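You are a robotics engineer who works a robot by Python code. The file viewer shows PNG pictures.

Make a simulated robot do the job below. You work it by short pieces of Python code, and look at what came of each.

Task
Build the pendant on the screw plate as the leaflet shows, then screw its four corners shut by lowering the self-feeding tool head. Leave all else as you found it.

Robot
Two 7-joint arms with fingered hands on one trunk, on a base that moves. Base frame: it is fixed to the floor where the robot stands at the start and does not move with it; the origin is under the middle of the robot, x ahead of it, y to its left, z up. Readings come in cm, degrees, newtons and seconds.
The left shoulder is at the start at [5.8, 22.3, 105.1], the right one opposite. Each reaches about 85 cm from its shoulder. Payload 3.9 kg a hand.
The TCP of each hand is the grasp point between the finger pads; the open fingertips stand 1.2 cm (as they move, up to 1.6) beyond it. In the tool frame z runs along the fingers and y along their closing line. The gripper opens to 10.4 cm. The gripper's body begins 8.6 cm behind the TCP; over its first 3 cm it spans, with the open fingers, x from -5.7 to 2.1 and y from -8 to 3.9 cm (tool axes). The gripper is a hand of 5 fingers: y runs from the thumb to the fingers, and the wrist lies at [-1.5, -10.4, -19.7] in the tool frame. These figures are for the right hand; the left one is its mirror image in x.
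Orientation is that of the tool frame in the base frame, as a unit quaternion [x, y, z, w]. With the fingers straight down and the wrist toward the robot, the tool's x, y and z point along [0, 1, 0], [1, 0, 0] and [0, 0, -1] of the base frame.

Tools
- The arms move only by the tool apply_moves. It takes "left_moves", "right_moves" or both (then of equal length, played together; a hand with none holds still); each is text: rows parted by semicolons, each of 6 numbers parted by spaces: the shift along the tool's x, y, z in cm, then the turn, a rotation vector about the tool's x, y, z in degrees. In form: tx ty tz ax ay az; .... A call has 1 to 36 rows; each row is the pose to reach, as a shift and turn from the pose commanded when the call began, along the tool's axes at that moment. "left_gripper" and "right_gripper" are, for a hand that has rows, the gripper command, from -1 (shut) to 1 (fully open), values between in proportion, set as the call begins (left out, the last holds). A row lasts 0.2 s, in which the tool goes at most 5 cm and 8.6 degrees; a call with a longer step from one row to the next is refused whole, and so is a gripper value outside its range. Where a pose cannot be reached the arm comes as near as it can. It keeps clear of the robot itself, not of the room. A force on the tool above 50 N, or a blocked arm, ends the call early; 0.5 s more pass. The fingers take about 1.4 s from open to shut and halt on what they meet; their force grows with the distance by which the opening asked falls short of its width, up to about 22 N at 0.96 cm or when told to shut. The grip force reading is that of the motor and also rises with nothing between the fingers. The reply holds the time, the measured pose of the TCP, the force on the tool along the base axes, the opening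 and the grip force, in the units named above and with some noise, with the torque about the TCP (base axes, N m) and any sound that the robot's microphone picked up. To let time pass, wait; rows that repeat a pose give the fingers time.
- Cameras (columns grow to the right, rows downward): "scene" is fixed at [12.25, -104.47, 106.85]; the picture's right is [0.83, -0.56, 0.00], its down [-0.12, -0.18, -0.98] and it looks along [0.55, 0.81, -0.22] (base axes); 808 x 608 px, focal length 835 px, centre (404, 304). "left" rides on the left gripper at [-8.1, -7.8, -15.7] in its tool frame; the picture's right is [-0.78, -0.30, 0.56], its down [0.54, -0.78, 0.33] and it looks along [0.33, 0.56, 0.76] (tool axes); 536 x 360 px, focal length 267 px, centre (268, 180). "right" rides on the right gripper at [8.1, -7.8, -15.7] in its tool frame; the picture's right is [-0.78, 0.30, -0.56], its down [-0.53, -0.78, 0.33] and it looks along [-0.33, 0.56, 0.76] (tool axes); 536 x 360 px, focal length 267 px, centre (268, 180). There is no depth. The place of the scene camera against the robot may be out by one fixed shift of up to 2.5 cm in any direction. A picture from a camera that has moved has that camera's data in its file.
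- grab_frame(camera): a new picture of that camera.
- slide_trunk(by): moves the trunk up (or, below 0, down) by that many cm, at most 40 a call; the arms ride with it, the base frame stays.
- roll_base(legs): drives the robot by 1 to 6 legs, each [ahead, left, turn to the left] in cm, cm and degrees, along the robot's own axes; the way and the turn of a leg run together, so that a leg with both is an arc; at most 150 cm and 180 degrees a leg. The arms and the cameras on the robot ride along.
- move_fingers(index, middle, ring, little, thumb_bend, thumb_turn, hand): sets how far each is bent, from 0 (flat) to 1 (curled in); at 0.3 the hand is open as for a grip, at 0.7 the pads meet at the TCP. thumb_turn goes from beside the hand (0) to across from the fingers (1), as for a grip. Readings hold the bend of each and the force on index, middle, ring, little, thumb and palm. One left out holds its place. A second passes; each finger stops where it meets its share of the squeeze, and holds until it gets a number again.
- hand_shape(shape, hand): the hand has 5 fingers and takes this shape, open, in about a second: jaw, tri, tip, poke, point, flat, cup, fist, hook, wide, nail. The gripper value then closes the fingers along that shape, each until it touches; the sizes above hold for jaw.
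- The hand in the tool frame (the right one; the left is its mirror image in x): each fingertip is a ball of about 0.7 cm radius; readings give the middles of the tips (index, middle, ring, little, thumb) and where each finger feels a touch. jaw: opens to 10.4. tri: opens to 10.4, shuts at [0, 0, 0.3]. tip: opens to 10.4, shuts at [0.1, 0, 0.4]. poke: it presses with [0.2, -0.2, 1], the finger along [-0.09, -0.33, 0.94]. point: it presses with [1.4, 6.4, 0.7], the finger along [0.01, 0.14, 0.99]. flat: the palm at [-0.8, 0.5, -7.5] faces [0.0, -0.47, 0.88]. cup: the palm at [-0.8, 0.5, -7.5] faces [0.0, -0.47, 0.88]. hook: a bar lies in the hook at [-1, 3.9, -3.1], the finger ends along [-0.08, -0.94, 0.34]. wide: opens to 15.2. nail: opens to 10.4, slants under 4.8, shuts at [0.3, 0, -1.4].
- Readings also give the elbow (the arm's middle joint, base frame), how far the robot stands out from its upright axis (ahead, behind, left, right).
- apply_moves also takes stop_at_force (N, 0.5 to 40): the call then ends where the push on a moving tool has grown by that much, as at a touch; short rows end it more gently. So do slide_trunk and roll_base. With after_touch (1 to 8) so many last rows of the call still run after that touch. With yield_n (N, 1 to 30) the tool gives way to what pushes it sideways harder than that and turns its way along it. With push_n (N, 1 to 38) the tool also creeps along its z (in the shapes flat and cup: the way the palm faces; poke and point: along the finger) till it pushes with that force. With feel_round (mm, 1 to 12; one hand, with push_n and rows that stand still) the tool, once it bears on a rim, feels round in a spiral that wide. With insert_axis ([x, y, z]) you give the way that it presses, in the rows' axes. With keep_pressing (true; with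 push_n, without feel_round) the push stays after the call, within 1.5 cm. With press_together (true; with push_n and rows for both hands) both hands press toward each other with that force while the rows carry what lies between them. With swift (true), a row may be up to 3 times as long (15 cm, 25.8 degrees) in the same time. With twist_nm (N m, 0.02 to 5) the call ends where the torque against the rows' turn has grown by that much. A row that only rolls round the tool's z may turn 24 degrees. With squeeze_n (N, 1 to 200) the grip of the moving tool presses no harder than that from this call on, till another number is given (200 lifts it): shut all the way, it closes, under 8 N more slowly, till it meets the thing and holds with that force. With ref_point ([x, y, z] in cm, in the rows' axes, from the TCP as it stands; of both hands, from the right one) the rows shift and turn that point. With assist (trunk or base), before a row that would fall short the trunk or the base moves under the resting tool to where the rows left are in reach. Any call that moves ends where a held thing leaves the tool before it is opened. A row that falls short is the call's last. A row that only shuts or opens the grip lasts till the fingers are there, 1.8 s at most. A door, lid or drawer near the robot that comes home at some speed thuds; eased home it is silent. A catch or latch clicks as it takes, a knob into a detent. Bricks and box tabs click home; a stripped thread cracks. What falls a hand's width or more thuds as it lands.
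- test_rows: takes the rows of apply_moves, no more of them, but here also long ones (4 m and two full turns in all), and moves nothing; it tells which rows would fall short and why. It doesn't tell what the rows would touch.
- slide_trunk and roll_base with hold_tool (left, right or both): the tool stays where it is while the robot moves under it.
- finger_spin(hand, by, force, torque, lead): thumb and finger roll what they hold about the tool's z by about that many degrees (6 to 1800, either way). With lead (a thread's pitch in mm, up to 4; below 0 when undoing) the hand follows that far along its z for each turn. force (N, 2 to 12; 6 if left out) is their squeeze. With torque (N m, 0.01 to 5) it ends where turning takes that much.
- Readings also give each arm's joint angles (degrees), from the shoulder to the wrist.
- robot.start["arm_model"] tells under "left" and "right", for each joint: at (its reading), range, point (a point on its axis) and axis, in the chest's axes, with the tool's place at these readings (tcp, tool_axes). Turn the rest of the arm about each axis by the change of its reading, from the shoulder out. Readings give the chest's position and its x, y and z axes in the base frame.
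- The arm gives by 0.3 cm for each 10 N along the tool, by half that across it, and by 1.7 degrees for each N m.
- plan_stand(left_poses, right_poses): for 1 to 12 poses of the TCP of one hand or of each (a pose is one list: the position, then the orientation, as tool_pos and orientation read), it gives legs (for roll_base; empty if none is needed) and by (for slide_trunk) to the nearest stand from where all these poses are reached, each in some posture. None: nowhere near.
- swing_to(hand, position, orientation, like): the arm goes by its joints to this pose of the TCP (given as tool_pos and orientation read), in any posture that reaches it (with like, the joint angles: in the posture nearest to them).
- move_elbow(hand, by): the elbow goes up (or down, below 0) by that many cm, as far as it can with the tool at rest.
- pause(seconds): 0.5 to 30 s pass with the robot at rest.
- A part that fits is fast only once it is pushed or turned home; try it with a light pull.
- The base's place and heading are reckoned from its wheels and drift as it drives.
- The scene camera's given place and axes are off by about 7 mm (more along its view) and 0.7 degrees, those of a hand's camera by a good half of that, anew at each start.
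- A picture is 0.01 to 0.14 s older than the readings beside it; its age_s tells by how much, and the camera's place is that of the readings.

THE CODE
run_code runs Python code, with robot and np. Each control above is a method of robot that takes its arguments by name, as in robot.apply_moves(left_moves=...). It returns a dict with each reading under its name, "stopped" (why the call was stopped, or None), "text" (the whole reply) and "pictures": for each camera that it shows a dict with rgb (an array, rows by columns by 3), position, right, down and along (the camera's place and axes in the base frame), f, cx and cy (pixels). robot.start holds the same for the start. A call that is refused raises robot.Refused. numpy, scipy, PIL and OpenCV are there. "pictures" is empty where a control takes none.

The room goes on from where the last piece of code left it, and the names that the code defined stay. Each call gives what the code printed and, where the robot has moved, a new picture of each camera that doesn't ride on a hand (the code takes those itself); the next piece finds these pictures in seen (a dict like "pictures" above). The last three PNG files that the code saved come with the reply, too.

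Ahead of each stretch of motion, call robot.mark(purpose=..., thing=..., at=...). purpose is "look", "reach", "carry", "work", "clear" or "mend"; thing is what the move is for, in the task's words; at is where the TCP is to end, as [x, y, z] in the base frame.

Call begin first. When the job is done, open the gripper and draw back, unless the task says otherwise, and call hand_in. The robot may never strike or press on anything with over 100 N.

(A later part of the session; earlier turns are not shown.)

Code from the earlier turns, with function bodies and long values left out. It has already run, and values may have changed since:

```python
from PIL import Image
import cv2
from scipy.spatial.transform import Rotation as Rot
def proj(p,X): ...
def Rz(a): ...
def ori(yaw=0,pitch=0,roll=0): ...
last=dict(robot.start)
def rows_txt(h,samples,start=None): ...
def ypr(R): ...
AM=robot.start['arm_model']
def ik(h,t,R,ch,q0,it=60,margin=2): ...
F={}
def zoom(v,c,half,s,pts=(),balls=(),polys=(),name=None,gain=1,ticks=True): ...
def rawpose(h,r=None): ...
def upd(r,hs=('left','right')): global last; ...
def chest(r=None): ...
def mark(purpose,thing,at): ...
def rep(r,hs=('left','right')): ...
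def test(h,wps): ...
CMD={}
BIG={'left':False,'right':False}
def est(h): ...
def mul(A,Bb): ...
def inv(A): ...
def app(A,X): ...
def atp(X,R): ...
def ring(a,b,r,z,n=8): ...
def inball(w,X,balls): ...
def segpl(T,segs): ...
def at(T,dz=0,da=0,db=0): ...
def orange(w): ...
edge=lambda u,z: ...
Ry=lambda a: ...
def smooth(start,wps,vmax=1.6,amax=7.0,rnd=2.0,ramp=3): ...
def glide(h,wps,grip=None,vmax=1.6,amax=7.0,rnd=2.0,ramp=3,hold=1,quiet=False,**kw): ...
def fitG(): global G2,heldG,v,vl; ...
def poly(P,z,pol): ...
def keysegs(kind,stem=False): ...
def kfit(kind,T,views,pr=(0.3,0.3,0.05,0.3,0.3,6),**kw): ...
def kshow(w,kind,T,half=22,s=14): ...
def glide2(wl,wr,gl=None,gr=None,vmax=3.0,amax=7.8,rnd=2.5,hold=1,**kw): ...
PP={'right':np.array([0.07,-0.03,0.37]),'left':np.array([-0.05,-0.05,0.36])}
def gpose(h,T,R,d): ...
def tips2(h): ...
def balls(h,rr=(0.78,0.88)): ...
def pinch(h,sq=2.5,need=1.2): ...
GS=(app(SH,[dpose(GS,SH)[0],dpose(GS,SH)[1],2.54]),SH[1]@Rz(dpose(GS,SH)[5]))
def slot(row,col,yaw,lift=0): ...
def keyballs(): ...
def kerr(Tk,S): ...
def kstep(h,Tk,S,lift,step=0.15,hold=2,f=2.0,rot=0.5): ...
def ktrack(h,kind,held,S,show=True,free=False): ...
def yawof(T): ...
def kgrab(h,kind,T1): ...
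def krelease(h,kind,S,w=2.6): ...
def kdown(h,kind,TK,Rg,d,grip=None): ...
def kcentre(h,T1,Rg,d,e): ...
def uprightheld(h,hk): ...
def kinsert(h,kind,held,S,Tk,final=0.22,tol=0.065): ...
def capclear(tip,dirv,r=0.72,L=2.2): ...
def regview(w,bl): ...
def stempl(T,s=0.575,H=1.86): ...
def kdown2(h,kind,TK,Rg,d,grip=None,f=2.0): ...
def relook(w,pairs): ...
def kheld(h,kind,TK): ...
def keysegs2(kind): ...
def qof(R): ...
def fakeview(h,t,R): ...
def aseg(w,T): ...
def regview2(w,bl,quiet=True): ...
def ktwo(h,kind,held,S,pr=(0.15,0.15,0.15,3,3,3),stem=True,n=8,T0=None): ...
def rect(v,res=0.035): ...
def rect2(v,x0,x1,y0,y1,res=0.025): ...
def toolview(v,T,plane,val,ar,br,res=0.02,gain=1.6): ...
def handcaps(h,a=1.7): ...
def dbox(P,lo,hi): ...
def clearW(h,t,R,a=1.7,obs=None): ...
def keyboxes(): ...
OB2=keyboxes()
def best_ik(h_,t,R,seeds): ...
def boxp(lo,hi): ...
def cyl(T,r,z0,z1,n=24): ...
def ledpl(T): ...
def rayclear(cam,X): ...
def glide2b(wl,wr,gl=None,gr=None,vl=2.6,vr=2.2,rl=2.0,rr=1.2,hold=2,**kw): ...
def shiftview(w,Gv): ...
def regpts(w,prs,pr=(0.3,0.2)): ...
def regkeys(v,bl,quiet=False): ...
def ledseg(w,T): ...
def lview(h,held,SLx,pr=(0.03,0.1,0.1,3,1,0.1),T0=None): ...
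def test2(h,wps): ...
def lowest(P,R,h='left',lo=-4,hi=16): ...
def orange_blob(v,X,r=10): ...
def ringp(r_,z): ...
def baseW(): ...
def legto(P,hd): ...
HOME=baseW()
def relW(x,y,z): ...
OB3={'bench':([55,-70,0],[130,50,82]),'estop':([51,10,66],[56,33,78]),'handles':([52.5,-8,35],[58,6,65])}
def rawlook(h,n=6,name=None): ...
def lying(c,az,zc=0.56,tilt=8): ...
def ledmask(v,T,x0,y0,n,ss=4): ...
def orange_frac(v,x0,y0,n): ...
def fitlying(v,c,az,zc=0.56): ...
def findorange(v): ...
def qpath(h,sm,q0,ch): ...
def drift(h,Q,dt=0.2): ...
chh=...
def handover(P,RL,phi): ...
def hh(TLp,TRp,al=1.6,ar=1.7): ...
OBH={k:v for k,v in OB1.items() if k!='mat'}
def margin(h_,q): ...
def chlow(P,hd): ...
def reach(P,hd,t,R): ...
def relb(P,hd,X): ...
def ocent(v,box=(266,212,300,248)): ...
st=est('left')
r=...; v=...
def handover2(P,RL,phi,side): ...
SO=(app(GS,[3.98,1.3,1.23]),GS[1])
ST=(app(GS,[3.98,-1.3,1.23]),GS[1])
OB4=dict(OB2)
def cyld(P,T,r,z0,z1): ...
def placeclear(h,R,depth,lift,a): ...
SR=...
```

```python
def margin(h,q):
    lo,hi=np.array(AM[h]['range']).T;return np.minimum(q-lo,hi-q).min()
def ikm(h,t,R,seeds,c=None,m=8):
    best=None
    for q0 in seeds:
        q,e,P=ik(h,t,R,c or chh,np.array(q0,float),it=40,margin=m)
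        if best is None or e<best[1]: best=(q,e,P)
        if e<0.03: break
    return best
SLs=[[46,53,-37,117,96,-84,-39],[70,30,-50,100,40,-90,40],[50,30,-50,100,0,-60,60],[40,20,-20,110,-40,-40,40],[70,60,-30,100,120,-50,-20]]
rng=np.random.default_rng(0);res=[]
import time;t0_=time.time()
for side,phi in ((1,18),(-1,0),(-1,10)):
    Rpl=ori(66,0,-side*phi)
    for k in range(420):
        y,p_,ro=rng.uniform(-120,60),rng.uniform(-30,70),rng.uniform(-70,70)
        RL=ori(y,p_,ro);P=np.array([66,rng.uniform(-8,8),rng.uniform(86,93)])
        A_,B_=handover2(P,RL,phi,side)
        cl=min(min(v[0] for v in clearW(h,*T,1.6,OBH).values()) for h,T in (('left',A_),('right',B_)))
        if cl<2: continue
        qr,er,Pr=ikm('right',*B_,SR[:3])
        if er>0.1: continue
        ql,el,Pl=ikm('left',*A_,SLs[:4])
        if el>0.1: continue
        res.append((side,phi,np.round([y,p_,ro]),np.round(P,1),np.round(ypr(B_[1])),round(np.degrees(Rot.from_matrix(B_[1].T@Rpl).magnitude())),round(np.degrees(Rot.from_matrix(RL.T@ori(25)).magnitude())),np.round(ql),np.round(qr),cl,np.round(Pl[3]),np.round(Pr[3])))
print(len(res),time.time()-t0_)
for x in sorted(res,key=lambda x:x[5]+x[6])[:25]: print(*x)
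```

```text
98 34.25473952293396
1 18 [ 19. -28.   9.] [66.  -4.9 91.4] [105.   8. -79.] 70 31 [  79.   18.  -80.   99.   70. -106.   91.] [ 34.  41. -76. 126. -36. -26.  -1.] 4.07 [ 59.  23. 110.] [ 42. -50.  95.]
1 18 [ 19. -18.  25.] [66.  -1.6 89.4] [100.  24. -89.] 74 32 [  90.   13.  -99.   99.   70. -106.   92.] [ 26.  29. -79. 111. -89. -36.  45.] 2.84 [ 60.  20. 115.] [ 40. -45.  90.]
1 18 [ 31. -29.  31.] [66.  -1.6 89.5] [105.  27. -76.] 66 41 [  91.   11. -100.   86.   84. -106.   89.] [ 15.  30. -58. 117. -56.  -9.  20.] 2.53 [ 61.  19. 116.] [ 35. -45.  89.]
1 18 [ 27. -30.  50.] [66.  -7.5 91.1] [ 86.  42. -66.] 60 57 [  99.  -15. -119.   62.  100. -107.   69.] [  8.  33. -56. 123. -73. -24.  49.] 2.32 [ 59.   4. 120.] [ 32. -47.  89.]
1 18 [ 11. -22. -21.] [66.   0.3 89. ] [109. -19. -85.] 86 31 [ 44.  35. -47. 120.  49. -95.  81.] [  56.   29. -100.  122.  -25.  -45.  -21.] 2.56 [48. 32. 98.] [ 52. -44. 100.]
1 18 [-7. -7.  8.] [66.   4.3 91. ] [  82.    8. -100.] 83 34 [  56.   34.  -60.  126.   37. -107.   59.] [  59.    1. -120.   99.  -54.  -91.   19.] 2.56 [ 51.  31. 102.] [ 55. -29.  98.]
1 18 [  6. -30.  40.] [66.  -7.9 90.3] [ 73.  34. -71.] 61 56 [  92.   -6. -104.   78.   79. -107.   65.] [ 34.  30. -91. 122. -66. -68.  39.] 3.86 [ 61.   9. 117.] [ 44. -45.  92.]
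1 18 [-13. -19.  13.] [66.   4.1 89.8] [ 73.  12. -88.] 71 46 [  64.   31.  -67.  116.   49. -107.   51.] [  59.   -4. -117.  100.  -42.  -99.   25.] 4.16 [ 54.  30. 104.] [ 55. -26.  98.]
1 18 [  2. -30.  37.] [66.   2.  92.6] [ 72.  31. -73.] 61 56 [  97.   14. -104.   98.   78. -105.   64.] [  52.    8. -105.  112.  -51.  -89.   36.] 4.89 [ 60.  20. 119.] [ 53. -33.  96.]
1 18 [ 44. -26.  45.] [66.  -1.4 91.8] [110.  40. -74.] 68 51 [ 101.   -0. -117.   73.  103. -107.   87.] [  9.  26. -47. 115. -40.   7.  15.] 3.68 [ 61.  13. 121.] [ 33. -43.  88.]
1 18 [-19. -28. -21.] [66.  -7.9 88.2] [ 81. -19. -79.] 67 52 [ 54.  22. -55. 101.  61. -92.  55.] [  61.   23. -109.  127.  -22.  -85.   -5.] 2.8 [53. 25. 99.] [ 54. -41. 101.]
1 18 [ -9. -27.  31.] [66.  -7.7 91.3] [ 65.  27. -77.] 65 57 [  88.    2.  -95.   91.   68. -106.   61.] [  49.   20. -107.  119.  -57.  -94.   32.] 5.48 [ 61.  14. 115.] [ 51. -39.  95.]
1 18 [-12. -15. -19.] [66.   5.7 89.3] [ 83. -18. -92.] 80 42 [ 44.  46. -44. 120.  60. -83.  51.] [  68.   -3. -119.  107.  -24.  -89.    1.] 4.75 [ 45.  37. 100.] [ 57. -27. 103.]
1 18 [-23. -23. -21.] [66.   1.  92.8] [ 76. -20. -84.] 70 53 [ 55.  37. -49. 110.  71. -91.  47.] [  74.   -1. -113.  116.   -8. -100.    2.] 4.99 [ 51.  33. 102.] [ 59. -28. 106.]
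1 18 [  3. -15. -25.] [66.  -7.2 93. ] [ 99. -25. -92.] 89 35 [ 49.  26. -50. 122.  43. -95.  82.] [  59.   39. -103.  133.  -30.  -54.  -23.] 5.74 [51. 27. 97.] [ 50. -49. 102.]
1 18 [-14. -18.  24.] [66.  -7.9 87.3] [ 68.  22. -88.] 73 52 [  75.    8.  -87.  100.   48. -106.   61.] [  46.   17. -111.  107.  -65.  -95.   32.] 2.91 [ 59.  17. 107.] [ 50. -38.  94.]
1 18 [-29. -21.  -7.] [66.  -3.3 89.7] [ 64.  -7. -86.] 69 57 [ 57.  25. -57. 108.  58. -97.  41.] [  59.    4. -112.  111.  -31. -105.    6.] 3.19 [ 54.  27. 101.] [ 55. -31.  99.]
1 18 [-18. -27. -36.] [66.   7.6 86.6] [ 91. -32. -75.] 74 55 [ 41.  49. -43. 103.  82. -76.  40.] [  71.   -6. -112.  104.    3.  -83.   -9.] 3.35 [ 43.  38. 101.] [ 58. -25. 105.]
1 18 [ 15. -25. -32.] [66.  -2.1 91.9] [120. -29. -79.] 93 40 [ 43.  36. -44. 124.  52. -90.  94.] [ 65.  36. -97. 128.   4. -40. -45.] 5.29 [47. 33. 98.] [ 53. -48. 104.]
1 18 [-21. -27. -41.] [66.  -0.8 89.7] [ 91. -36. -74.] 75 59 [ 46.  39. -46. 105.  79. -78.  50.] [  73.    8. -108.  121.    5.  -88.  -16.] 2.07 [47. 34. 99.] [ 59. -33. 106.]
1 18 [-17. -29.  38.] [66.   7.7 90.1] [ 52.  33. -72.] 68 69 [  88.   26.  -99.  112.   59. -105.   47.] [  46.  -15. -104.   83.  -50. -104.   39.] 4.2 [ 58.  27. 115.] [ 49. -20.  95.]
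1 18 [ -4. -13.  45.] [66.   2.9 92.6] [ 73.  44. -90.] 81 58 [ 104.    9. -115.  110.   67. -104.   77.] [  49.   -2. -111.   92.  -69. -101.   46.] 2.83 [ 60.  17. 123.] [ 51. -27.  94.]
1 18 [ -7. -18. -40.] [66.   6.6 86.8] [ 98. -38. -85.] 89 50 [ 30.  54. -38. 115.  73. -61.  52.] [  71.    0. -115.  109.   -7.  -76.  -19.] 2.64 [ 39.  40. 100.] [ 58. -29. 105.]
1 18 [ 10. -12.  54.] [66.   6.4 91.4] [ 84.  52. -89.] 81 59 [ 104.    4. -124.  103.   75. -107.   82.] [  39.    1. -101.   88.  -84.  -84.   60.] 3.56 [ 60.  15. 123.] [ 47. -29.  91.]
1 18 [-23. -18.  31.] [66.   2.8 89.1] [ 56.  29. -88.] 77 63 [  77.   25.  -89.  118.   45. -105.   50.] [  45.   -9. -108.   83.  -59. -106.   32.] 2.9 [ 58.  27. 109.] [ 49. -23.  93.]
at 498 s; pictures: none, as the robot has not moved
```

```python
OB5=dict(OBH);OB5['strip']=([54.5,-30,78],[57.6,5,83]);OB5['estop']=OB3['estop'];OB5['panel']=([53,-60,62],[58,50,80]);OB5['barA']=([59,9,80],[64.2,10,81.9])
res=[]
for k in range(900):
    y,p_,ro=rng.uniform(-25,25),rng.uniform(-40,-10),rng.uniform(-25,20);phi=rng.uniform(12,22)
    RL=ori(y,p_,ro);P=np.array([rng.uniform(64,68),rng.uniform(2,6),rng.uniform(84,89)])
    A_,B_=handover2(P,RL,phi,1)
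    cl=min(min(v[0] for v in clearW(h,*T,1.6,OB5).values()) for h,T in (('left',A_),('right',B_)))
    if cl<1.8: continue
    qr,er,Pr=ikm('right',*B_,[[59,15,-105,115,-25,-75,0]],m=14)
    if er>0.1: continue
    ql,el,Pl=ikm('left',*A_,[[50,35,-50,112,60,-92,55]],m=14)
    if el>0.1: continue
    res.append((round(phi),np.round([y,p_,ro]),np.round(P,1),np.round(ypr(B_[1])),round(np.degrees(Rot.from_matrix(B_[1].T@ori(66,0,-phi)).magnitude())),np.round(ql),np.round(qr),cl,np.round(Pl[3]),np.round(Pr[3]),np.round(Pr[5])))
print(len(res))
for x in sorted(res,key=lambda x:x[2][2])[:20]: print(*x)
```

```text
223
13 [ 17. -34.  14.] [64.6  5.1 85.1] [100.  12. -68.] 62 [  73.   32.  -83.  102.   68. -101.   78.] [  52.   20. -102.  113.  -38.  -49.   23.] 1.85 [ 55.  30. 108.] [ 52. -40.  97.] [ 48. -10.  92.]
21 [ -4. -37. -19.] [67.7  5.6 85.1] [ 98. -15. -72.] 65 [ 49.  36. -48.  98.  68. -94.  53.] [  63.   10. -106.  109.  -13.  -63.   -4.] 2.02 [49. 33. 99.] [ 56. -34. 101.] [50. -5. 95.]
14 [  6. -32.   4.] [65.3  5.6 85.1] [ 94.   4. -72.] 63 [  61.   35.  -68.  106.   61. -101.   67.] [  54.   13. -105.  111.  -33.  -61.   14.] 2.21 [ 52.  32. 104.] [ 53. -36.  97.] [47. -7. 92.]
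15 [ 11. -33.   4.] [66.5  6.  85.2] [ 99.   4. -72.] 64 [  62.   35.  -67.  103.   62. -101.   69.] [  56.   16. -104.  109.  -32.  -53.   15.] 2.05 [ 52.  32. 104.] [ 54. -37.  98.] [49. -8. 92.]
17 [  9. -35.   2.] [64.8  4.3 85.2] [ 98.   2. -72.] 63 [  61.   34.  -67.  105.   63. -101.   70.] [  56.   17. -106.  114.  -32.  -57.   12.] 1.93 [ 52.  31. 103.] [ 53. -38.  98.] [47. -9. 93.]
21 [  9. -33. -13.] [64.7  5.1 85.3] [106. -11. -78.] 72 [ 45.  39. -48. 111.  59. -96.  70.] [  62.   16. -111.  114.  -28.  -54.    2.] 2.05 [47. 34. 99.] [ 55. -38. 101.] [48. -9. 93.]
19 [-11. -29. -23.] [65.8  4.8 85.3] [ 91. -20. -78.] 70 [ 44.  41. -46. 107.  67. -87.  51.] [  59.    6. -108.  109.  -18.  -76.   -8.] 2.12 [46. 35. 99.] [ 55. -32.  99.] [46. -3. 94.]
13 [  3. -34.  -4.] [66.4  5.8 85.4] [ 95.  -3. -68.] 63 [  54.   35.  -56.  103.   61. -101.   59.] [  58.   12. -103.  111.  -19.  -62.    6.] 2.41 [ 50.  32. 101.] [ 55. -35.  99.] [49. -6. 95.]
18 [-21. -36. -21.] [67.   5.8 85.4] [ 82. -17. -70.] 58 [ 52.  36. -51.  95.  72. -94.  38.] [  56.    0. -101.  104.  -11.  -82.   -5.] 1.84 [ 50.  32. 100.] [ 55. -28.  98.] [47.  1. 96.]
14 [-24. -19. -12.] [64.3  5.8 85.4] [ 70. -12. -84.] 72 [ 45.  44. -51. 116.  60. -84.  38.] [  48.   -6. -107.   96.  -33.  -94.   -1.] 2.04 [ 46.  36. 100.] [ 51. -25.  94.] [42.  4. 91.]
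16 [ -6. -34.   4.] [64.4  5.5 85.4] [ 82.   3. -72.] 57 [  61.   35.  -68.  106.   62. -101.   55.] [  49.    6. -103.  108.  -34.  -77.   12.] 1.99 [ 52.  31. 103.] [ 52. -32.  94.] [44. -2. 93.]
17 [ 11. -36.  -7.] [64.6  4.6 85.5] [105.  -5. -70.] 67 [  51.   36.  -54.  108.   62. -101.   72.] [  62.   18. -107.  116.  -21.  -52.    4.] 2.51 [ 49.  32. 100.] [ 55. -39. 101.] [ 49. -10.  95.]
16 [  9. -35. -17.] [64.4  3.5 85.5] [108. -14. -70.] 73 [ 44.  38. -47. 111.  61. -96.  73.] [  66.   18. -109.  118.  -13.  -54.   -4.] 2.37 [47. 33. 98.] [ 56. -39. 103.] [ 49. -10.  96.]
19 [-12. -30. -21.] [64.2  2.8 85.5] [ 89. -18. -77.] 68 [ 45.  38. -48. 109.  65. -90.  54.] [  57.    8. -108.  114.  -20.  -79.   -7.] 1.84 [47. 33. 99.] [ 55. -33.  98.] [44. -5. 95.]
19 [  2. -31. -19.] [65.8  5.1 85.6] [102. -16. -77.] 73 [ 44.  40. -46. 110.  62. -91.  64.] [  63.   13. -110.  113.  -20.  -61.   -4.] 2.44 [46. 34. 99.] [ 56. -36. 101.] [48. -7. 94.]
15 [-20. -24.  -7.] [64.1  2.1 85.7] [ 73.  -6. -81.] 67 [ 51.  35. -57. 114.  56. -94.  47.] [  48.    3. -107.  106.  -36.  -91.    3.] 2.37 [ 50.  32. 100.] [ 51. -30.  94.] [42. -1. 91.]
15 [  3. -35.  -9.] [67.6  5.9 85.9] [ 98.  -7. -69.] 65 [ 52.  35. -51. 101.  62. -99.  59.] [  62.   12. -104.  110.  -14.  -58.    2.] 2.5 [ 50.  32. 100.] [ 56. -35. 101.] [50. -6. 96.]
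12 [-16. -36. -25.] [65.8  4.9 85.9] [ 89. -20. -63.] 62 [ 48.  38. -48. 100.  73. -92.  46.] [ 60.   4. -99. 110.  -0. -80.  -9.] 2.19 [48. 33. 99.] [ 56. -30. 100.] [48. -1. 99.]
13 [  2. -35.  -3.] [64.2  2.9 85.9] [ 94.  -3. -67.] 61 [  57.   33.  -61.  106.   63. -101.   66.] [  57.   16. -104.  118.  -21.  -66.    6.] 2.05 [ 52.  31. 102.] [ 54. -37.  98.] [46. -8. 96.]
17 [ 17. -36. -25.] [64.7  3.8 85.9] [122. -20. -68.] 83 [ 38.  41. -42. 115.  61. -90.  83.] [  77.   20. -114.  117.   -4.  -38.  -11.] 2.41 [44. 35. 97.] [ 58. -40. 108.] [ 53. -12.  98.]
at 498 s; pictures: none, as the robot has not moved
```

```python
RLh=ori(0,-32,-6);PH=np.array([66,5,86.3]);PHI=18
HL,HR=handover2(PH,RLh,PHI,1);print(ypr(HR[1]),HR[0],HL[0])
pb,ab=baseW();TB=(np.r_[pb,0],Rz(ab));TH=(np.r_[HOME[0],0],Rz(HOME[1]));D=mul(TB,inv(TH))
L1=mul(D,(HL[0]+[0,0,4],HL[1]));R1=mul(D,(HR[0]-5*HR[1][:,2]+[0,0,4],HR[1]))
print(L1[0],ypr(L1[1]),R1[0],ypr(R1[1]))
wl=[((40,22,66),ori(38,-8,0)),((43.5,9,83),ori(2,-22,-3)),L1]
sm=smooth(rawpose('left'),[(np.array(p,float),R) for p,R in wl],1.3,2.6,5,4);print(len(sm))
q=np.array(last['left_joint angles']);cn=chest()
for i,(p,Q) in enumerate(sm):
    q,e,Pj=ik('left',p,Q,cn,q)
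    if i%4==0 or i==len(sm)-1: print(i,np.round(p,1),np.round(ypr(Q)),np.round(q),round(e,2),'elb',np.round(relb(pb,ab,Pj[3])),{k:v[0] for k,v in clearW('left',p,Q,1.9,OB3).items()})
wr=[R1];sr=smooth(rawpose('right'),wr,2,5,2,3);print(len(sr));q=np.array(last['right_joint angles'])
for i,(p,Q) in enumerate(sr):
    q,e,Pj=ik('right',p,Q,cn,q)
    if i%3==0 or i==len(sr)-1: print(i,np.round(p,1),np.round(ypr(Q)),np.round(q),round(e,2),'elb',np.round(relb(pb,ab,Pj[3])),{k:v[0] for k,v in clearW('right',p,Q,1.9,OB3).items()})
test('left',sm[3::2]+[sm[-1]]);test('right',sr)
```

```text
[ 93.19  -5.09 -75.86] [65.08  4.99 86.44] [66.23  5.04 86.58]
[47.63 -4.99 90.58] [-25.3 -32.   -6. ] [42.12 -2.62 91.66] [ 67.89  -5.09 -75.86]
46
0 [38.6 25.4 49. ] [71.  1.  0.] [-15.  -6.  14.  78. -45. -62. 103.] 0.0 elb [-6. 19. 85.] {'bench': 9.4, 'estop': 5.53, 'handles': 10.77, 'leaf': 49.72}
4 [38.9 24.6 53.1] [63. -1.  1.] [-20.  -5.  12.  91. -39. -64.  91.] 0.0 elb [-9. 20. 86.] {'bench': 10.14, 'estop': 6.14, 'handles': 11.25, 'leaf': 47.86}
8 [39.3 23.6 58.2] [53. -4.  1.] [-25.  -2.  10. 105. -31. -68.  78.] 0.0 elb [-11.  21.  87.] {'bench': 11.05, 'estop': 7.05, 'handles': 13.81, 'leaf': 46.23}
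12 [39.8 22.5 63.2] [43. -7.  0.] [-28.   2.   8. 116. -22. -73.  67.] 0.0 elb [-13.  24.  88.] {'bench': 10.9, 'estop': 6.9, 'handles': 17.7, 'leaf': 45.39}
16 [40.4 20.5 67.9] [ 34. -10.   0.] [-27.   6.   7. 125. -14. -81.  57.] 0.0 elb [-12.  26.  88.] {'bench': 9.63, 'estop': 5.63, 'handles': 18.2, 'leaf': 44.17}
20 [41.2 17.4 72. ] [ 26. -13.   0.] [-22.   9.   5. 131.  -8. -92.  50.] 0.0 elb [-10.  28.  87.] {'bench': 8.14, 'estop': 4.34, 'handles': 16.02, 'leaf': 42.25}
24 [42.1 14.3 76. ] [ 17. -17.  -1.] [ -14.   11.    3.  134.   -2. -103.   44.] 0.0 elb [-5. 29. 86.] {'bench': 6.84, 'estop': 3.87, 'handles': 15.33, 'leaf': 40.85}
28 [42.9 11.2 80.1] [  8. -20.  -2.] [  -4.   18.   -2.  135.    9. -113.   45.] 0.01 elb [ 0. 33. 86.] {'bench': 6.59, 'estop': 4.82, 'handles': 16.34, 'leaf': 39.93}
32 [43.9  7.6 83.6] [ -0. -23.  -3.] [  12.   37.  -18.  133.   33. -113.   64.] 0.0 elb [ 8. 42. 91.] {'bench': 6.66, 'estop': 6.72, 'handles': 18.23, 'leaf': 38.42}
36 [45.2  3.3 86.1] [ -9. -26.  -4.] [  28.   38.  -30.  126.   44. -113.   66.] 0.0 elb [15. 42. 94.] {'bench': 7.03, 'estop': 9.77, 'handles': 20.02, 'leaf': 34.46}
40 [46.5 -1.1 88.5] [-17. -29.  -5.] [  41.   34.  -38.  117.   52. -113.   62.] 0.0 elb [20. 40. 96.] {'bench': 7.73, 'estop': 13.6, 'handles': 21.97, 'leaf': 29.75}
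44 [47.5 -4.7 90.4] [-25. -32.  -6.] [  49.   30.  -41.  109.   56. -113.   57.] 0.01 elb [24. 37. 98.] {'bench': 8.63, 'estop': 17.44, 'handles': 23.65, 'leaf': 25.99}
45 [47.6 -5.  90.6] [-25. -32.  -6.] [  50.   29.  -42.  108.   57. -113.   57.] 0.0 elb [24. 37. 98.] {'bench': 8.71, 'estop': 17.74, 'handles': 23.78, 'leaf': 25.71}
22
0 [ 38.  -31.3  86.9] [ 14. -10.   2.] [ 46.  43. -49. 114.  57. -80.  15.] 0.01 elb [ 20. -44. 100.] {'bench': 14.37, 'estop': 42.07, 'handles': 32.95, 'leaf': 19.83}
3 [ 38.5 -27.4  87.5] [20. -5. -8.] [ 46.  40. -54. 122.  45. -80.  16.] 0.0 elb [ 21. -42.  99.] {'bench': 14.69, 'estop': 37.92, 'handles': 30.69, 'leaf': 20.19}
6 [ 39.2 -23.   88.3] [ 28.  -1. -19.] [ 47.  36. -61. 128.  31. -81.  14.] 0.0 elb [ 22. -40.  98.] {'bench': 14.56, 'estop': 33.5, 'handles': 28.62, 'leaf': 21.66}
9 [ 39.8 -18.7  89. ] [ 37.   2. -32.] [ 47.  30. -70. 131.  16. -83.  11.] 0.0 elb [ 23. -37.  97.] {'bench': 14.41, 'estop': 29.44, 'handles': 27.18, 'leaf': 23.64}
12 [ 40.4 -14.3  89.7] [ 46.   2. -44.] [ 48.  24. -79. 132.   2. -83.   6.] 0.0 elb [ 24. -34.  96.] {'bench': 14.33, 'estop': 25.8, 'handles': 26.45, 'leaf': 26.18}
15 [41.1 -9.9 90.4] [ 54.   1. -56.] [ 49.  19. -88. 130. -10. -82.   1.] 0.0 elb [ 25. -31.  96.] {'bench': 14.32, 'estop': 22.67, 'handles': 26.48, 'leaf': 28.51}
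18 [41.7 -5.5 91.2] [ 63.  -2. -68.] [ 51.  14. -96. 127. -20. -79.  -4.] 0.0 elb [ 26. -28.  96.] {'bench': 14.34, 'estop': 19.9, 'handles': 26.96, 'leaf': 31.06}
21 [42.1 -2.6 91.7] [ 68.  -5. -76.] [  52.   11. -100.  124.  -25.  -76.   -8.] 0.01 elb [ 27. -26.  96.] {'bench': 14.37, 'estop': 18.29, 'handles': 27.27, 'leaf': 33.02}
TEST every row is in reach
TEST every row is in reach
at 498 s; pictures: scene
```

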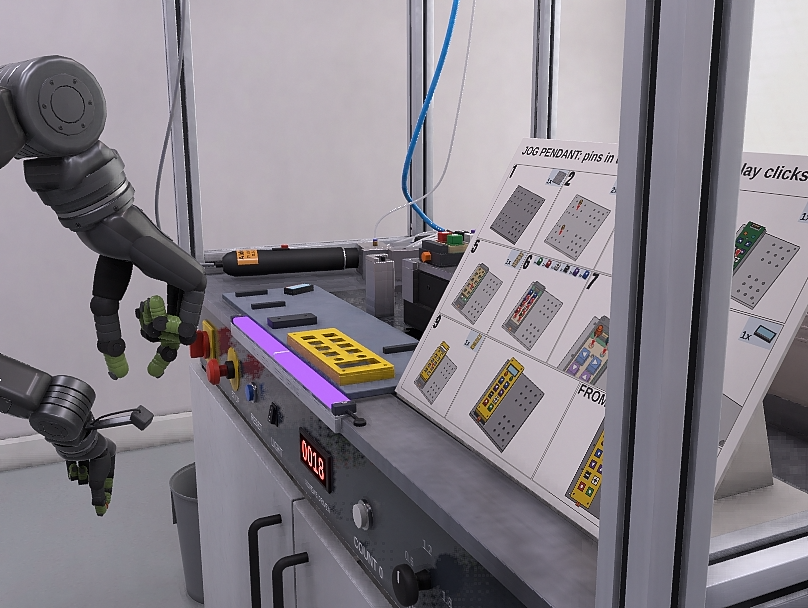

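```python
mark('carry','orange LED',(42.5,13,80))
r=glide('left',[((40,22,66),ori(38,0,0)),((42.5,13,80),ori(12,-2,0))],vmax=1.25,amax=2.4,rnd=5,ramp=4,hold=1);print(r.get('left_touch'))
v=rawlook('left',6);print(ocent(v));zoom(v,(283,230),24,12,gain=1.5,name='z.png');
```

```text
left t=504.8 [42.51 13.17 80.11] ypr [11.8  -2.18  0.13] F [-0.85  0.27  0.4 ] T [0.01 0.01 0.01] w 1.56 g 2.9 ff [2.7, 0.1, 0.0, 0.1, 2.6, 0.1] q [-16.5, 22.0, -9.7, 142.5, -11.6, -99.1, 53.1] elb [15.14 33.47 87.78]
  >> left_touch [[-0.03, 1.07, 0.41], None, None, None, [-0.05, -0.91, 0.41]]
[[-0.03, 1.07, 0.41], None, None, None, [-0.05, -0.91, 0.41]]
[280.69 228.86 297.37]
at 505 s; pictures: scene, z.png
```

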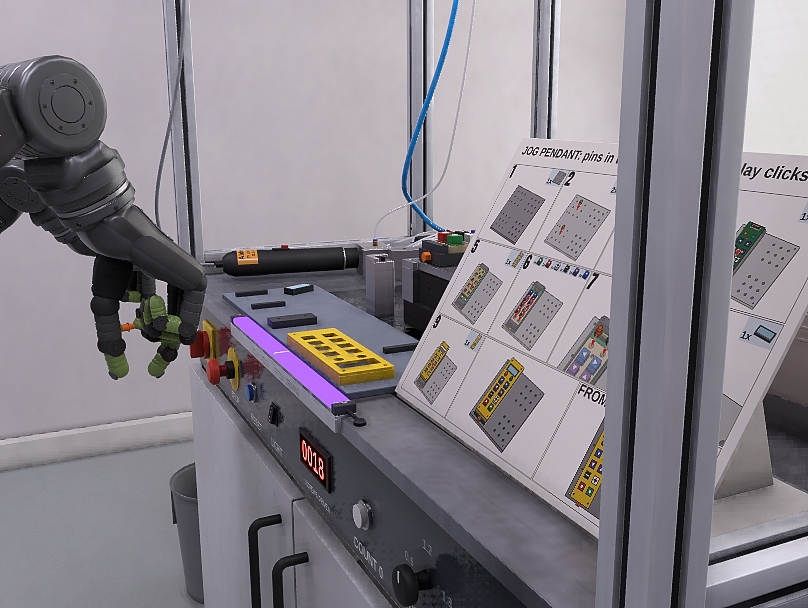

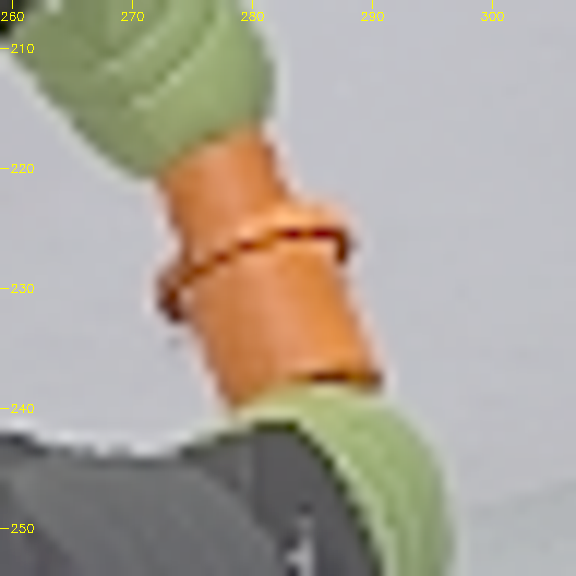

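```python
L1=mul(D,(HL[0]+[0,0,3],ori(0,-6,-6)));print(L1[0])
sm=smooth(est('left'),[L1],1.0,2.2,2,4);print(len(sm))
q=np.array(last['left_joint angles']);cn=chest()
for i,(p,Q) in enumerate(sm):
    q,e,Pj=ik('left',p,Q,cn,q,margin=1)
    if i%3==0 or i==len(sm)-1: print(i,np.round(p,1),np.round(ypr(Q)),np.round(q),round(e,2),'elb',np.round(relb(pb,ab,Pj[3])),{k:v[0] for k,v in clearW('left',p,Q,1.9,OB3).items()})
R1=mul(D,(HR[0]-7*HR[1][:,2]+[0,-2,3],HR[1]))
sr=smooth(est('right'),[R1],1.6,4.2,2,4);print(len(sr))
n_=max(len(sm),len(sr));sm+=[sm[-1]]*(n_-len(sm));sr+=[sr[-1]]*(n_-len(sr))
print([hh(a,b)[0] for a,b in zip(sm,sr)])
for s in np.linspace(0,1,6):
    RR=ori(0,-6-26*s,-6);p=HL[0]+[0,0,3*(1-s)];q,e,Pj=ik('left',p,RR,chh,q,margin=1);print(np.round(q),round(e,2),np.round(Pj[3]))
```

```text
[47.63 -4.99 89.58]
25
0 [42.6 12.9 80.2] [12. -2. -0.] [ -15.   22.  -10.  142.  -12. -100.   53.] 0.01 elb [-6. 34. 87.] {'bench': 8.21, 'estop': 5.92, 'handles': 17.56, 'leaf': 41.95}
3 [43.1 11.  81.2] [ 8. -3. -1.] [ -11.   21.  -12.  142.   -9. -102.   50.] 0.0 elb [-4. 34. 87.] {'bench': 7.92, 'estop': 5.86, 'handles': 17.45, 'leaf': 41.3}
6 [43.8  8.6 82.5] [ 3. -3. -1.] [  -6.   21.  -14.  141.   -6. -104.   47.] 0.0 elb [-1. 33. 86.] {'bench': 7.69, 'estop': 6.04, 'handles': 17.74, 'leaf': 40.52}
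9 [44.5  6.1 83.8] [-2. -4. -2.] [   0.   20.  -16.  140.   -3. -107.   44.] 0.02 elb [ 2. 33. 86.] {'bench': 7.51, 'estop': 7.32, 'handles': 18.51, 'leaf': 37.99}
12 [45.2  3.6 85. ] [-7. -5. -3.] [   6.   18.  -17.  138.    1. -109.   41.] 0.02 elb [ 5. 32. 86.] {'bench': 7.44, 'estop': 9.37, 'handles': 19.53, 'leaf': 35.44}
15 [45.9  1.2 86.3] [-13.  -5.  -4.] [  11.   17.  -18.  136.    4. -110.   38.] 0.02 elb [ 8. 31. 86.] {'bench': 7.49, 'estop': 11.63, 'handles': 20.6, 'leaf': 32.98}
18 [46.6 -1.3 87.6] [-18.  -6.  -5.] [  16.   15.  -19.  133.    8. -111.   35.] 0.02 elb [11. 30. 87.] {'bench': 7.64, 'estop': 13.84, 'handles': 21.73, 'leaf': 30.62}
21 [47.3 -3.8 88.9] [-23.  -6.  -6.] [  21.   13.  -20.  130.   11. -111.   32.] 0.02 elb [14. 29. 87.] {'bench': 8.03, 'estop': 16.36, 'handles': 22.89, 'leaf': 28.33}
24 [47.6 -5.  89.6] [-25.  -6.  -6.] [  23.   12.  -20.  128.   13. -111.   31.] 0.0 elb [15. 28. 88.] {'bench': 8.31, 'estop': 17.69, 'handles': 23.48, 'leaf': 27.22}
27
[26.53, 25.46, 23.92, 21.97, 20.18, 18.56, 17.14, 15.95, 15.01, 13.35, 11.52, 9.85, 8.39, 7.22, 6.36, 5.42, 4.56, 3.68, 3.48, 4.0, 4.63, 4.0, 3.54, 3.26, 3.31, 3.38, 3.44]
[  23.   12.  -20.  128.   13. -112.   31.] 0.0 [41. 21. 88.]
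[  26.   14.  -22.  124.   18. -114.   34.] 0.0 [43. 22. 89.]
[  31.   20.  -27.  120.   28. -113.   43.] 0.0 [45. 25. 91.]
[  34.   22.  -29.  116.   34. -114.   45.] 0.0 [46. 26. 92.]
[  37.   23.  -32.  111.   40. -114.   48.] 0.0 [47. 26. 93.]
[  40.   24.  -35.  107.   45. -114.   49.] 0.0 [48. 27. 94.]
at 505 s; pictures: none, as the robot has not moved
```

```python
def both(a,b,gl=None,gr=None,hold=1,**kw):
    a0,b0=est('left'),est('right');n=max(len(a),len(b));a=list(a);b=list(b)
    a+=[a[-1]]*(n+hold-len(a));b+=[b[-1]]*(n+hold-len(b));assert len(a)<=36
    k=dict(left_moves=rows_txt('left',a,a0),right_moves=rows_txt('right',b,b0))
    if gl is not None: k['left_gripper']=float(gl)
    if gr is not None: k['right_gripper']=float(gr)
    r=upd(robot.apply_moves(**k,**kw))
    for h_,s,s0 in (('left',a,a0),('right',b,b0)):
        BIG[h_]=np.linalg.norm(s[-1][0]-s0[0])>3.5;CMD[h_]=s[-1]
        if r['stopped']: CMD.pop(h_,None)
    rep(r);return r
mark('carry','orange LED',L1[0])
r=both(sm,sr)
v=rawlook('left',6);print(ocent(v));zoom(v,(283,230),24,12,gain=1.5,name='z.png');vr=rawlook('right',6,'r.png')
```

```text
left t=510.5 [47.73 -4.87 89.62] ypr [-25.26  -5.83  -6.14] F [-0.07 -0.21  0.5 ] T [0.01 0.   0.03] w 1.56 g 2.8 ff [2.6, 0.0, 0.1, 0.1, 2.5, 0.0] q [22.5, 12.1, -19.7, 128.7, 12.7, -111.6, 30.6] elb [31.25 19.84 87.72]
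right t=510.5 [39.47 -3.54 91.08] ypr [ 67.64  -5.29 -75.85] F [-0.16  0.38 -0.5 ] T [-0.02 -0.01  0.02] w 1.76 g 0.1 ff [0.1, 0.1, 0.1, 0.0, 0.0, 0.0] q [48.3, 13.3, -101.4, 127.5, -29.5, -77.8, -9.6] elb [ 16.23 -35.72  94.26]
  >> left_touch [[0.03, 1.13, 0.5], None, None, None, [-0.05, -0.91, 0.46]]
[280.56 228.64 337.21]
at 510 s; pictures: scene, z.png, r.png
```

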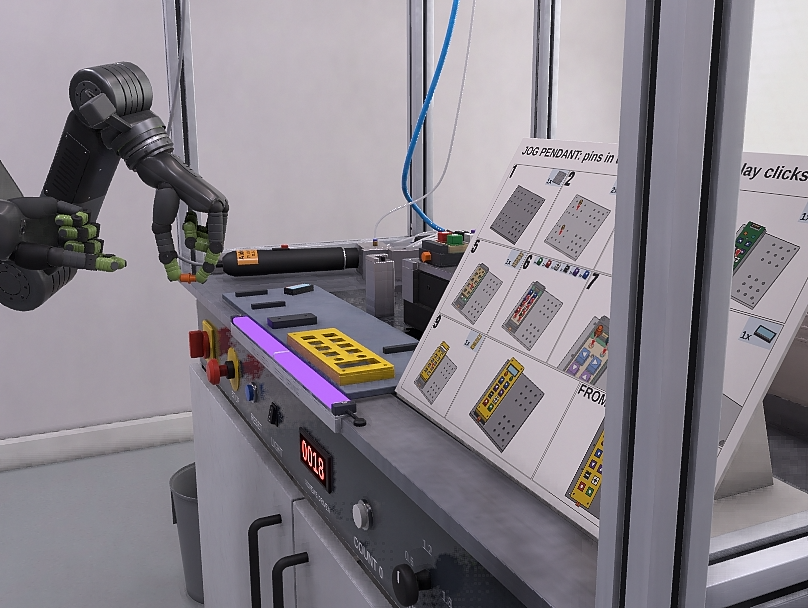

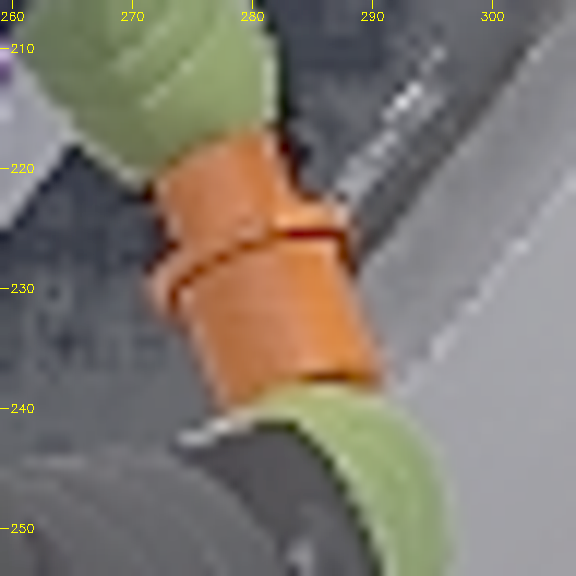

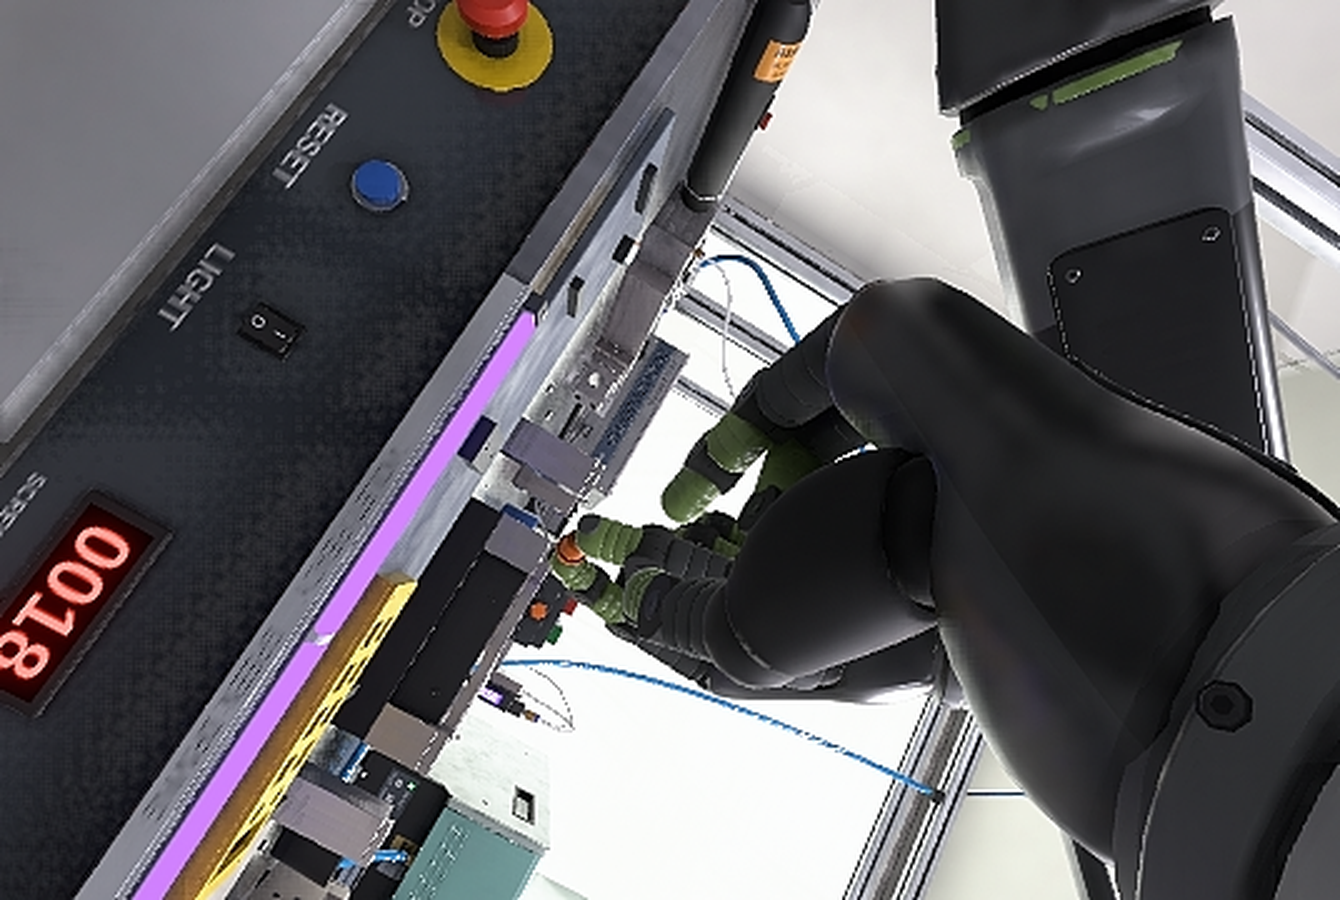

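```python
mark('carry','orange LED',HL[0]+[0,0,3])
print(legto(*HOME))
r=upd(robot.roll_base(legs=[legto(*HOME)],stop_at_force=25));CMD.clear();rep(r);print(baseW())
v=rawlook('left',6,'l.png');print(ocent(v));vr=rawlook('right',6,'r.png')
```

```text
[21.79, -3.69, 25.3]
left t=515.5 [66.37  5.74 89.43] ypr [ 0.67 -5.8  -6.21] F [ 0.17  0.23 -0.4 ] T [-0.02 -0.    0.01] w 1.56 g 2.7 ff [2.5, 0.0, 0.0, 0.0, 2.5, 0.0] q [22.4, 12.1, -19.7, 128.7, 12.7, -111.6, 30.6] elb [40.88 20.73 87.79]
right t=515.5 [58.4   3.04 91.01] ypr [ 93.65  -5.28 -75.67] F [0.13 0.43 0.9 ] T [-0.01 -0.03 -0.01] w 1.76 g 0.2 ff [0.0, 0.0, 0.0, 0.0, 0.1, 0.1] q [48.3, 13.3, -101.3, 127.5, -29.3, -77.8, -9.6] elb [ 51.6  -35.72  94.64]
  >> left_touch [[0.07, 1.04, 0.41], None, None, None, [-0.05, -0.86, 0.37]]
(array([26.3 , -7.83]), 0.6999999999999993)
[280.76 228.82 298.09]
at 515 s; pictures: scene, l.png, r.png
```

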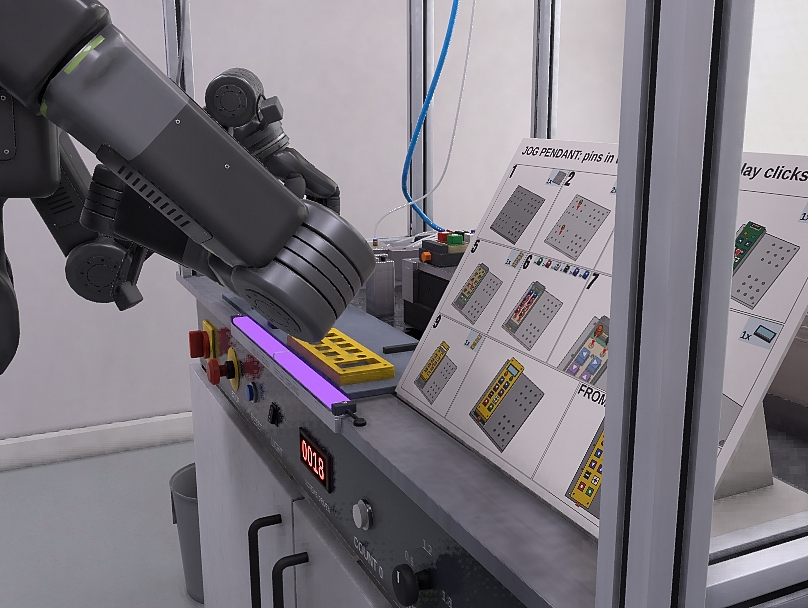

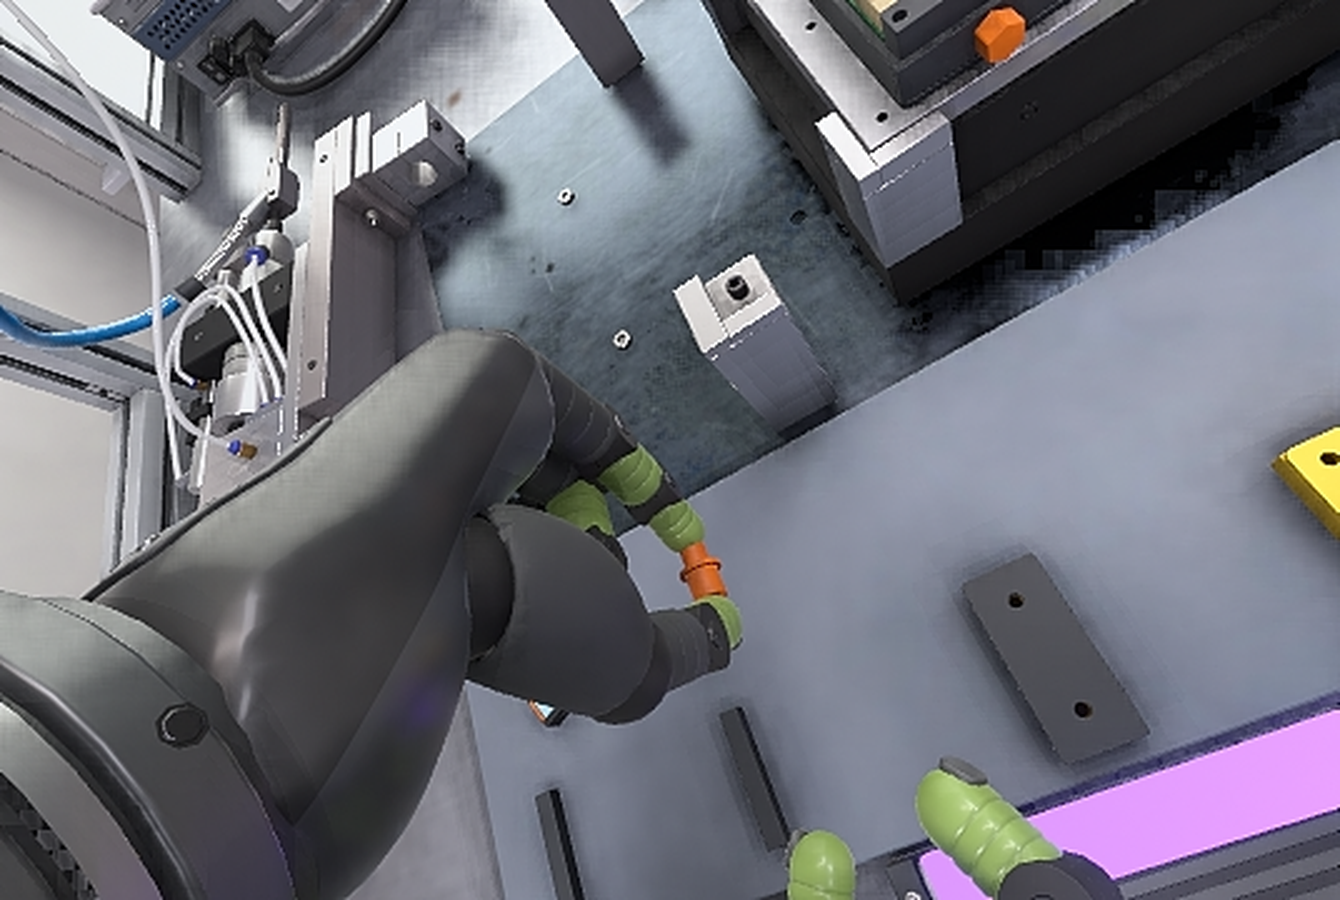

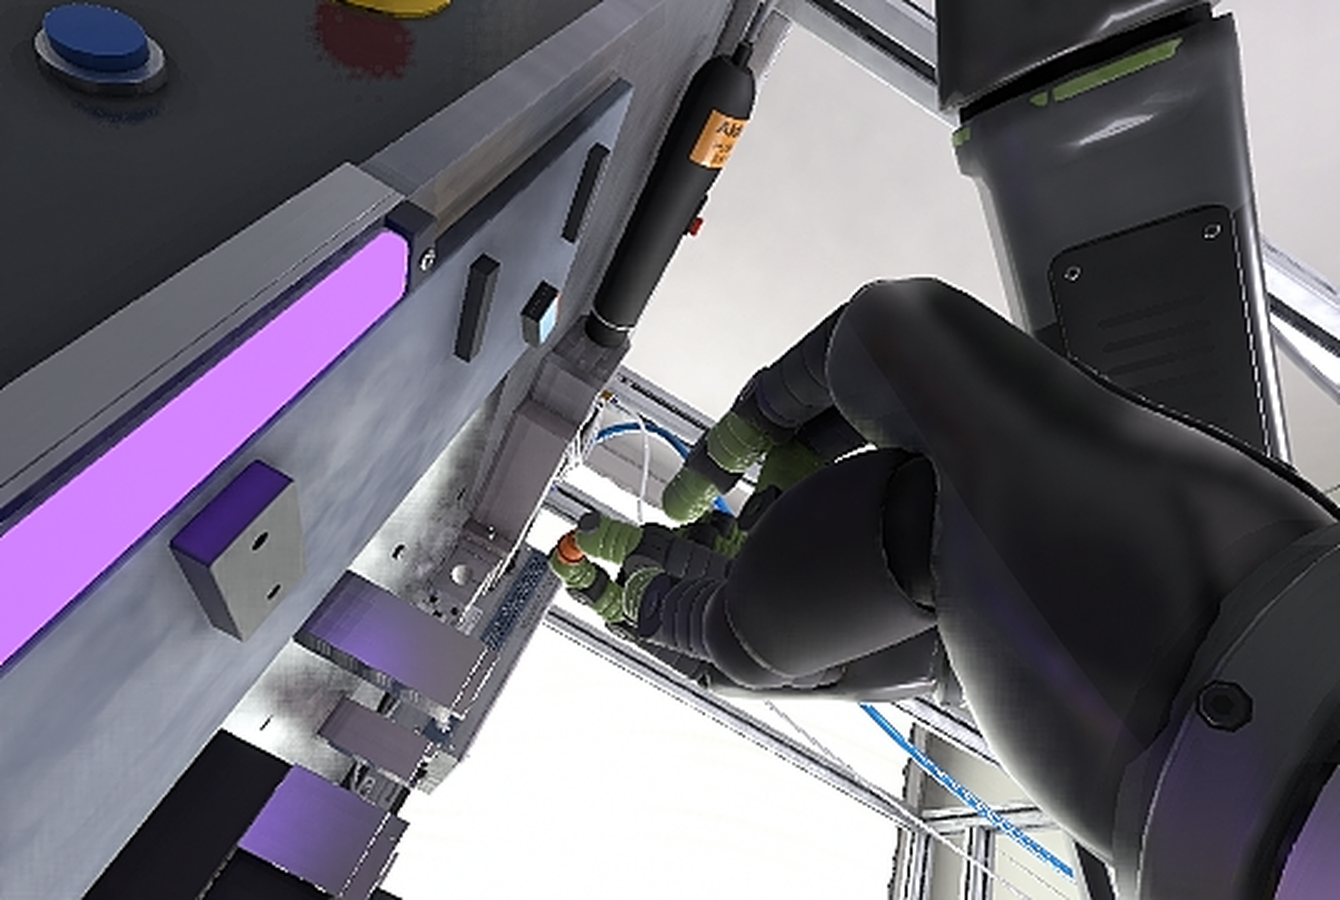

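```python
act=[k for k in F if not F[k].get('gone')]
for k in act: print(k,np.round(F[k]['X'],2),F[k]['kind'],np.round(proj(v,F[k]['X']),1))
im=Image.fromarray(v['rgb']).resize((1608,1080),Image.BICUBIC);im=np.array(im)
for k in act:
    u=proj(v,F[k]['X'])*3;cv2.drawMarker(im,(int(u[0]),int(u[1])),(255,0,0),cv2.MARKER_CROSS,11,1);cv2.putText(im,k,(int(u[0])+6,int(u[1])-6),0,0.5,(255,0,0),1)
Image.fromarray(im).save('z.png')
```

```text
pa [77.9  -6.15 89.06] dark [349.3  43.5]
pb [ 77.85 -22.16  89.06] dark [ 564.2 -101.7]
pc [94.73 -6.19 89.07] dark [279.2 -42.3]
pd [ 94.68 -22.21  89.05] dark [ 417.7 -157. ]
y1 [ 63.44 -11.49  82.44] dark [524.8 177.6]
y2 [ 58.83 -11.48  82.44] dark [579.5 234.7]
y3 [ 63.38 -27.51  82.44] dark [823.3  43.8]
y4 [ 58.77 -27.48  82.46] dark [943.8  97. ]
y5 [ 62.39 -23.5   82.42] dark [753.4  94.4]
y6 [ 59.79 -23.48  82.43] dark [808.5 125.6]
w1 [94.78  7.63 80.79] white [224.7  75.7]
w2 [83.    7.7  80.76] white [247.1 132.4]
pe [83.61 -6.26 89.07] dark [321.4   7.5]
pf [89.03 -6.29 89.07] dark [299.4 -19.5]
hA [63.38 -2.04 82.22] dark [402.  234.3]
hB [59.8  -2.02 82.11] dark [427.9 276.7]
sh0 [ 78.29 -12.05  91.77] dark [416.3 -40.4]
sh1 [78.3  -7.45 91.77] dark [356.    2.7]
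sh2 [94.3  -7.48 91.78] dark [280.6 -76. ]
sh3 [ 94.29 -12.08  91.78] dark [ 320.2 -110.3]
at 515 s; pictures: z.png
```

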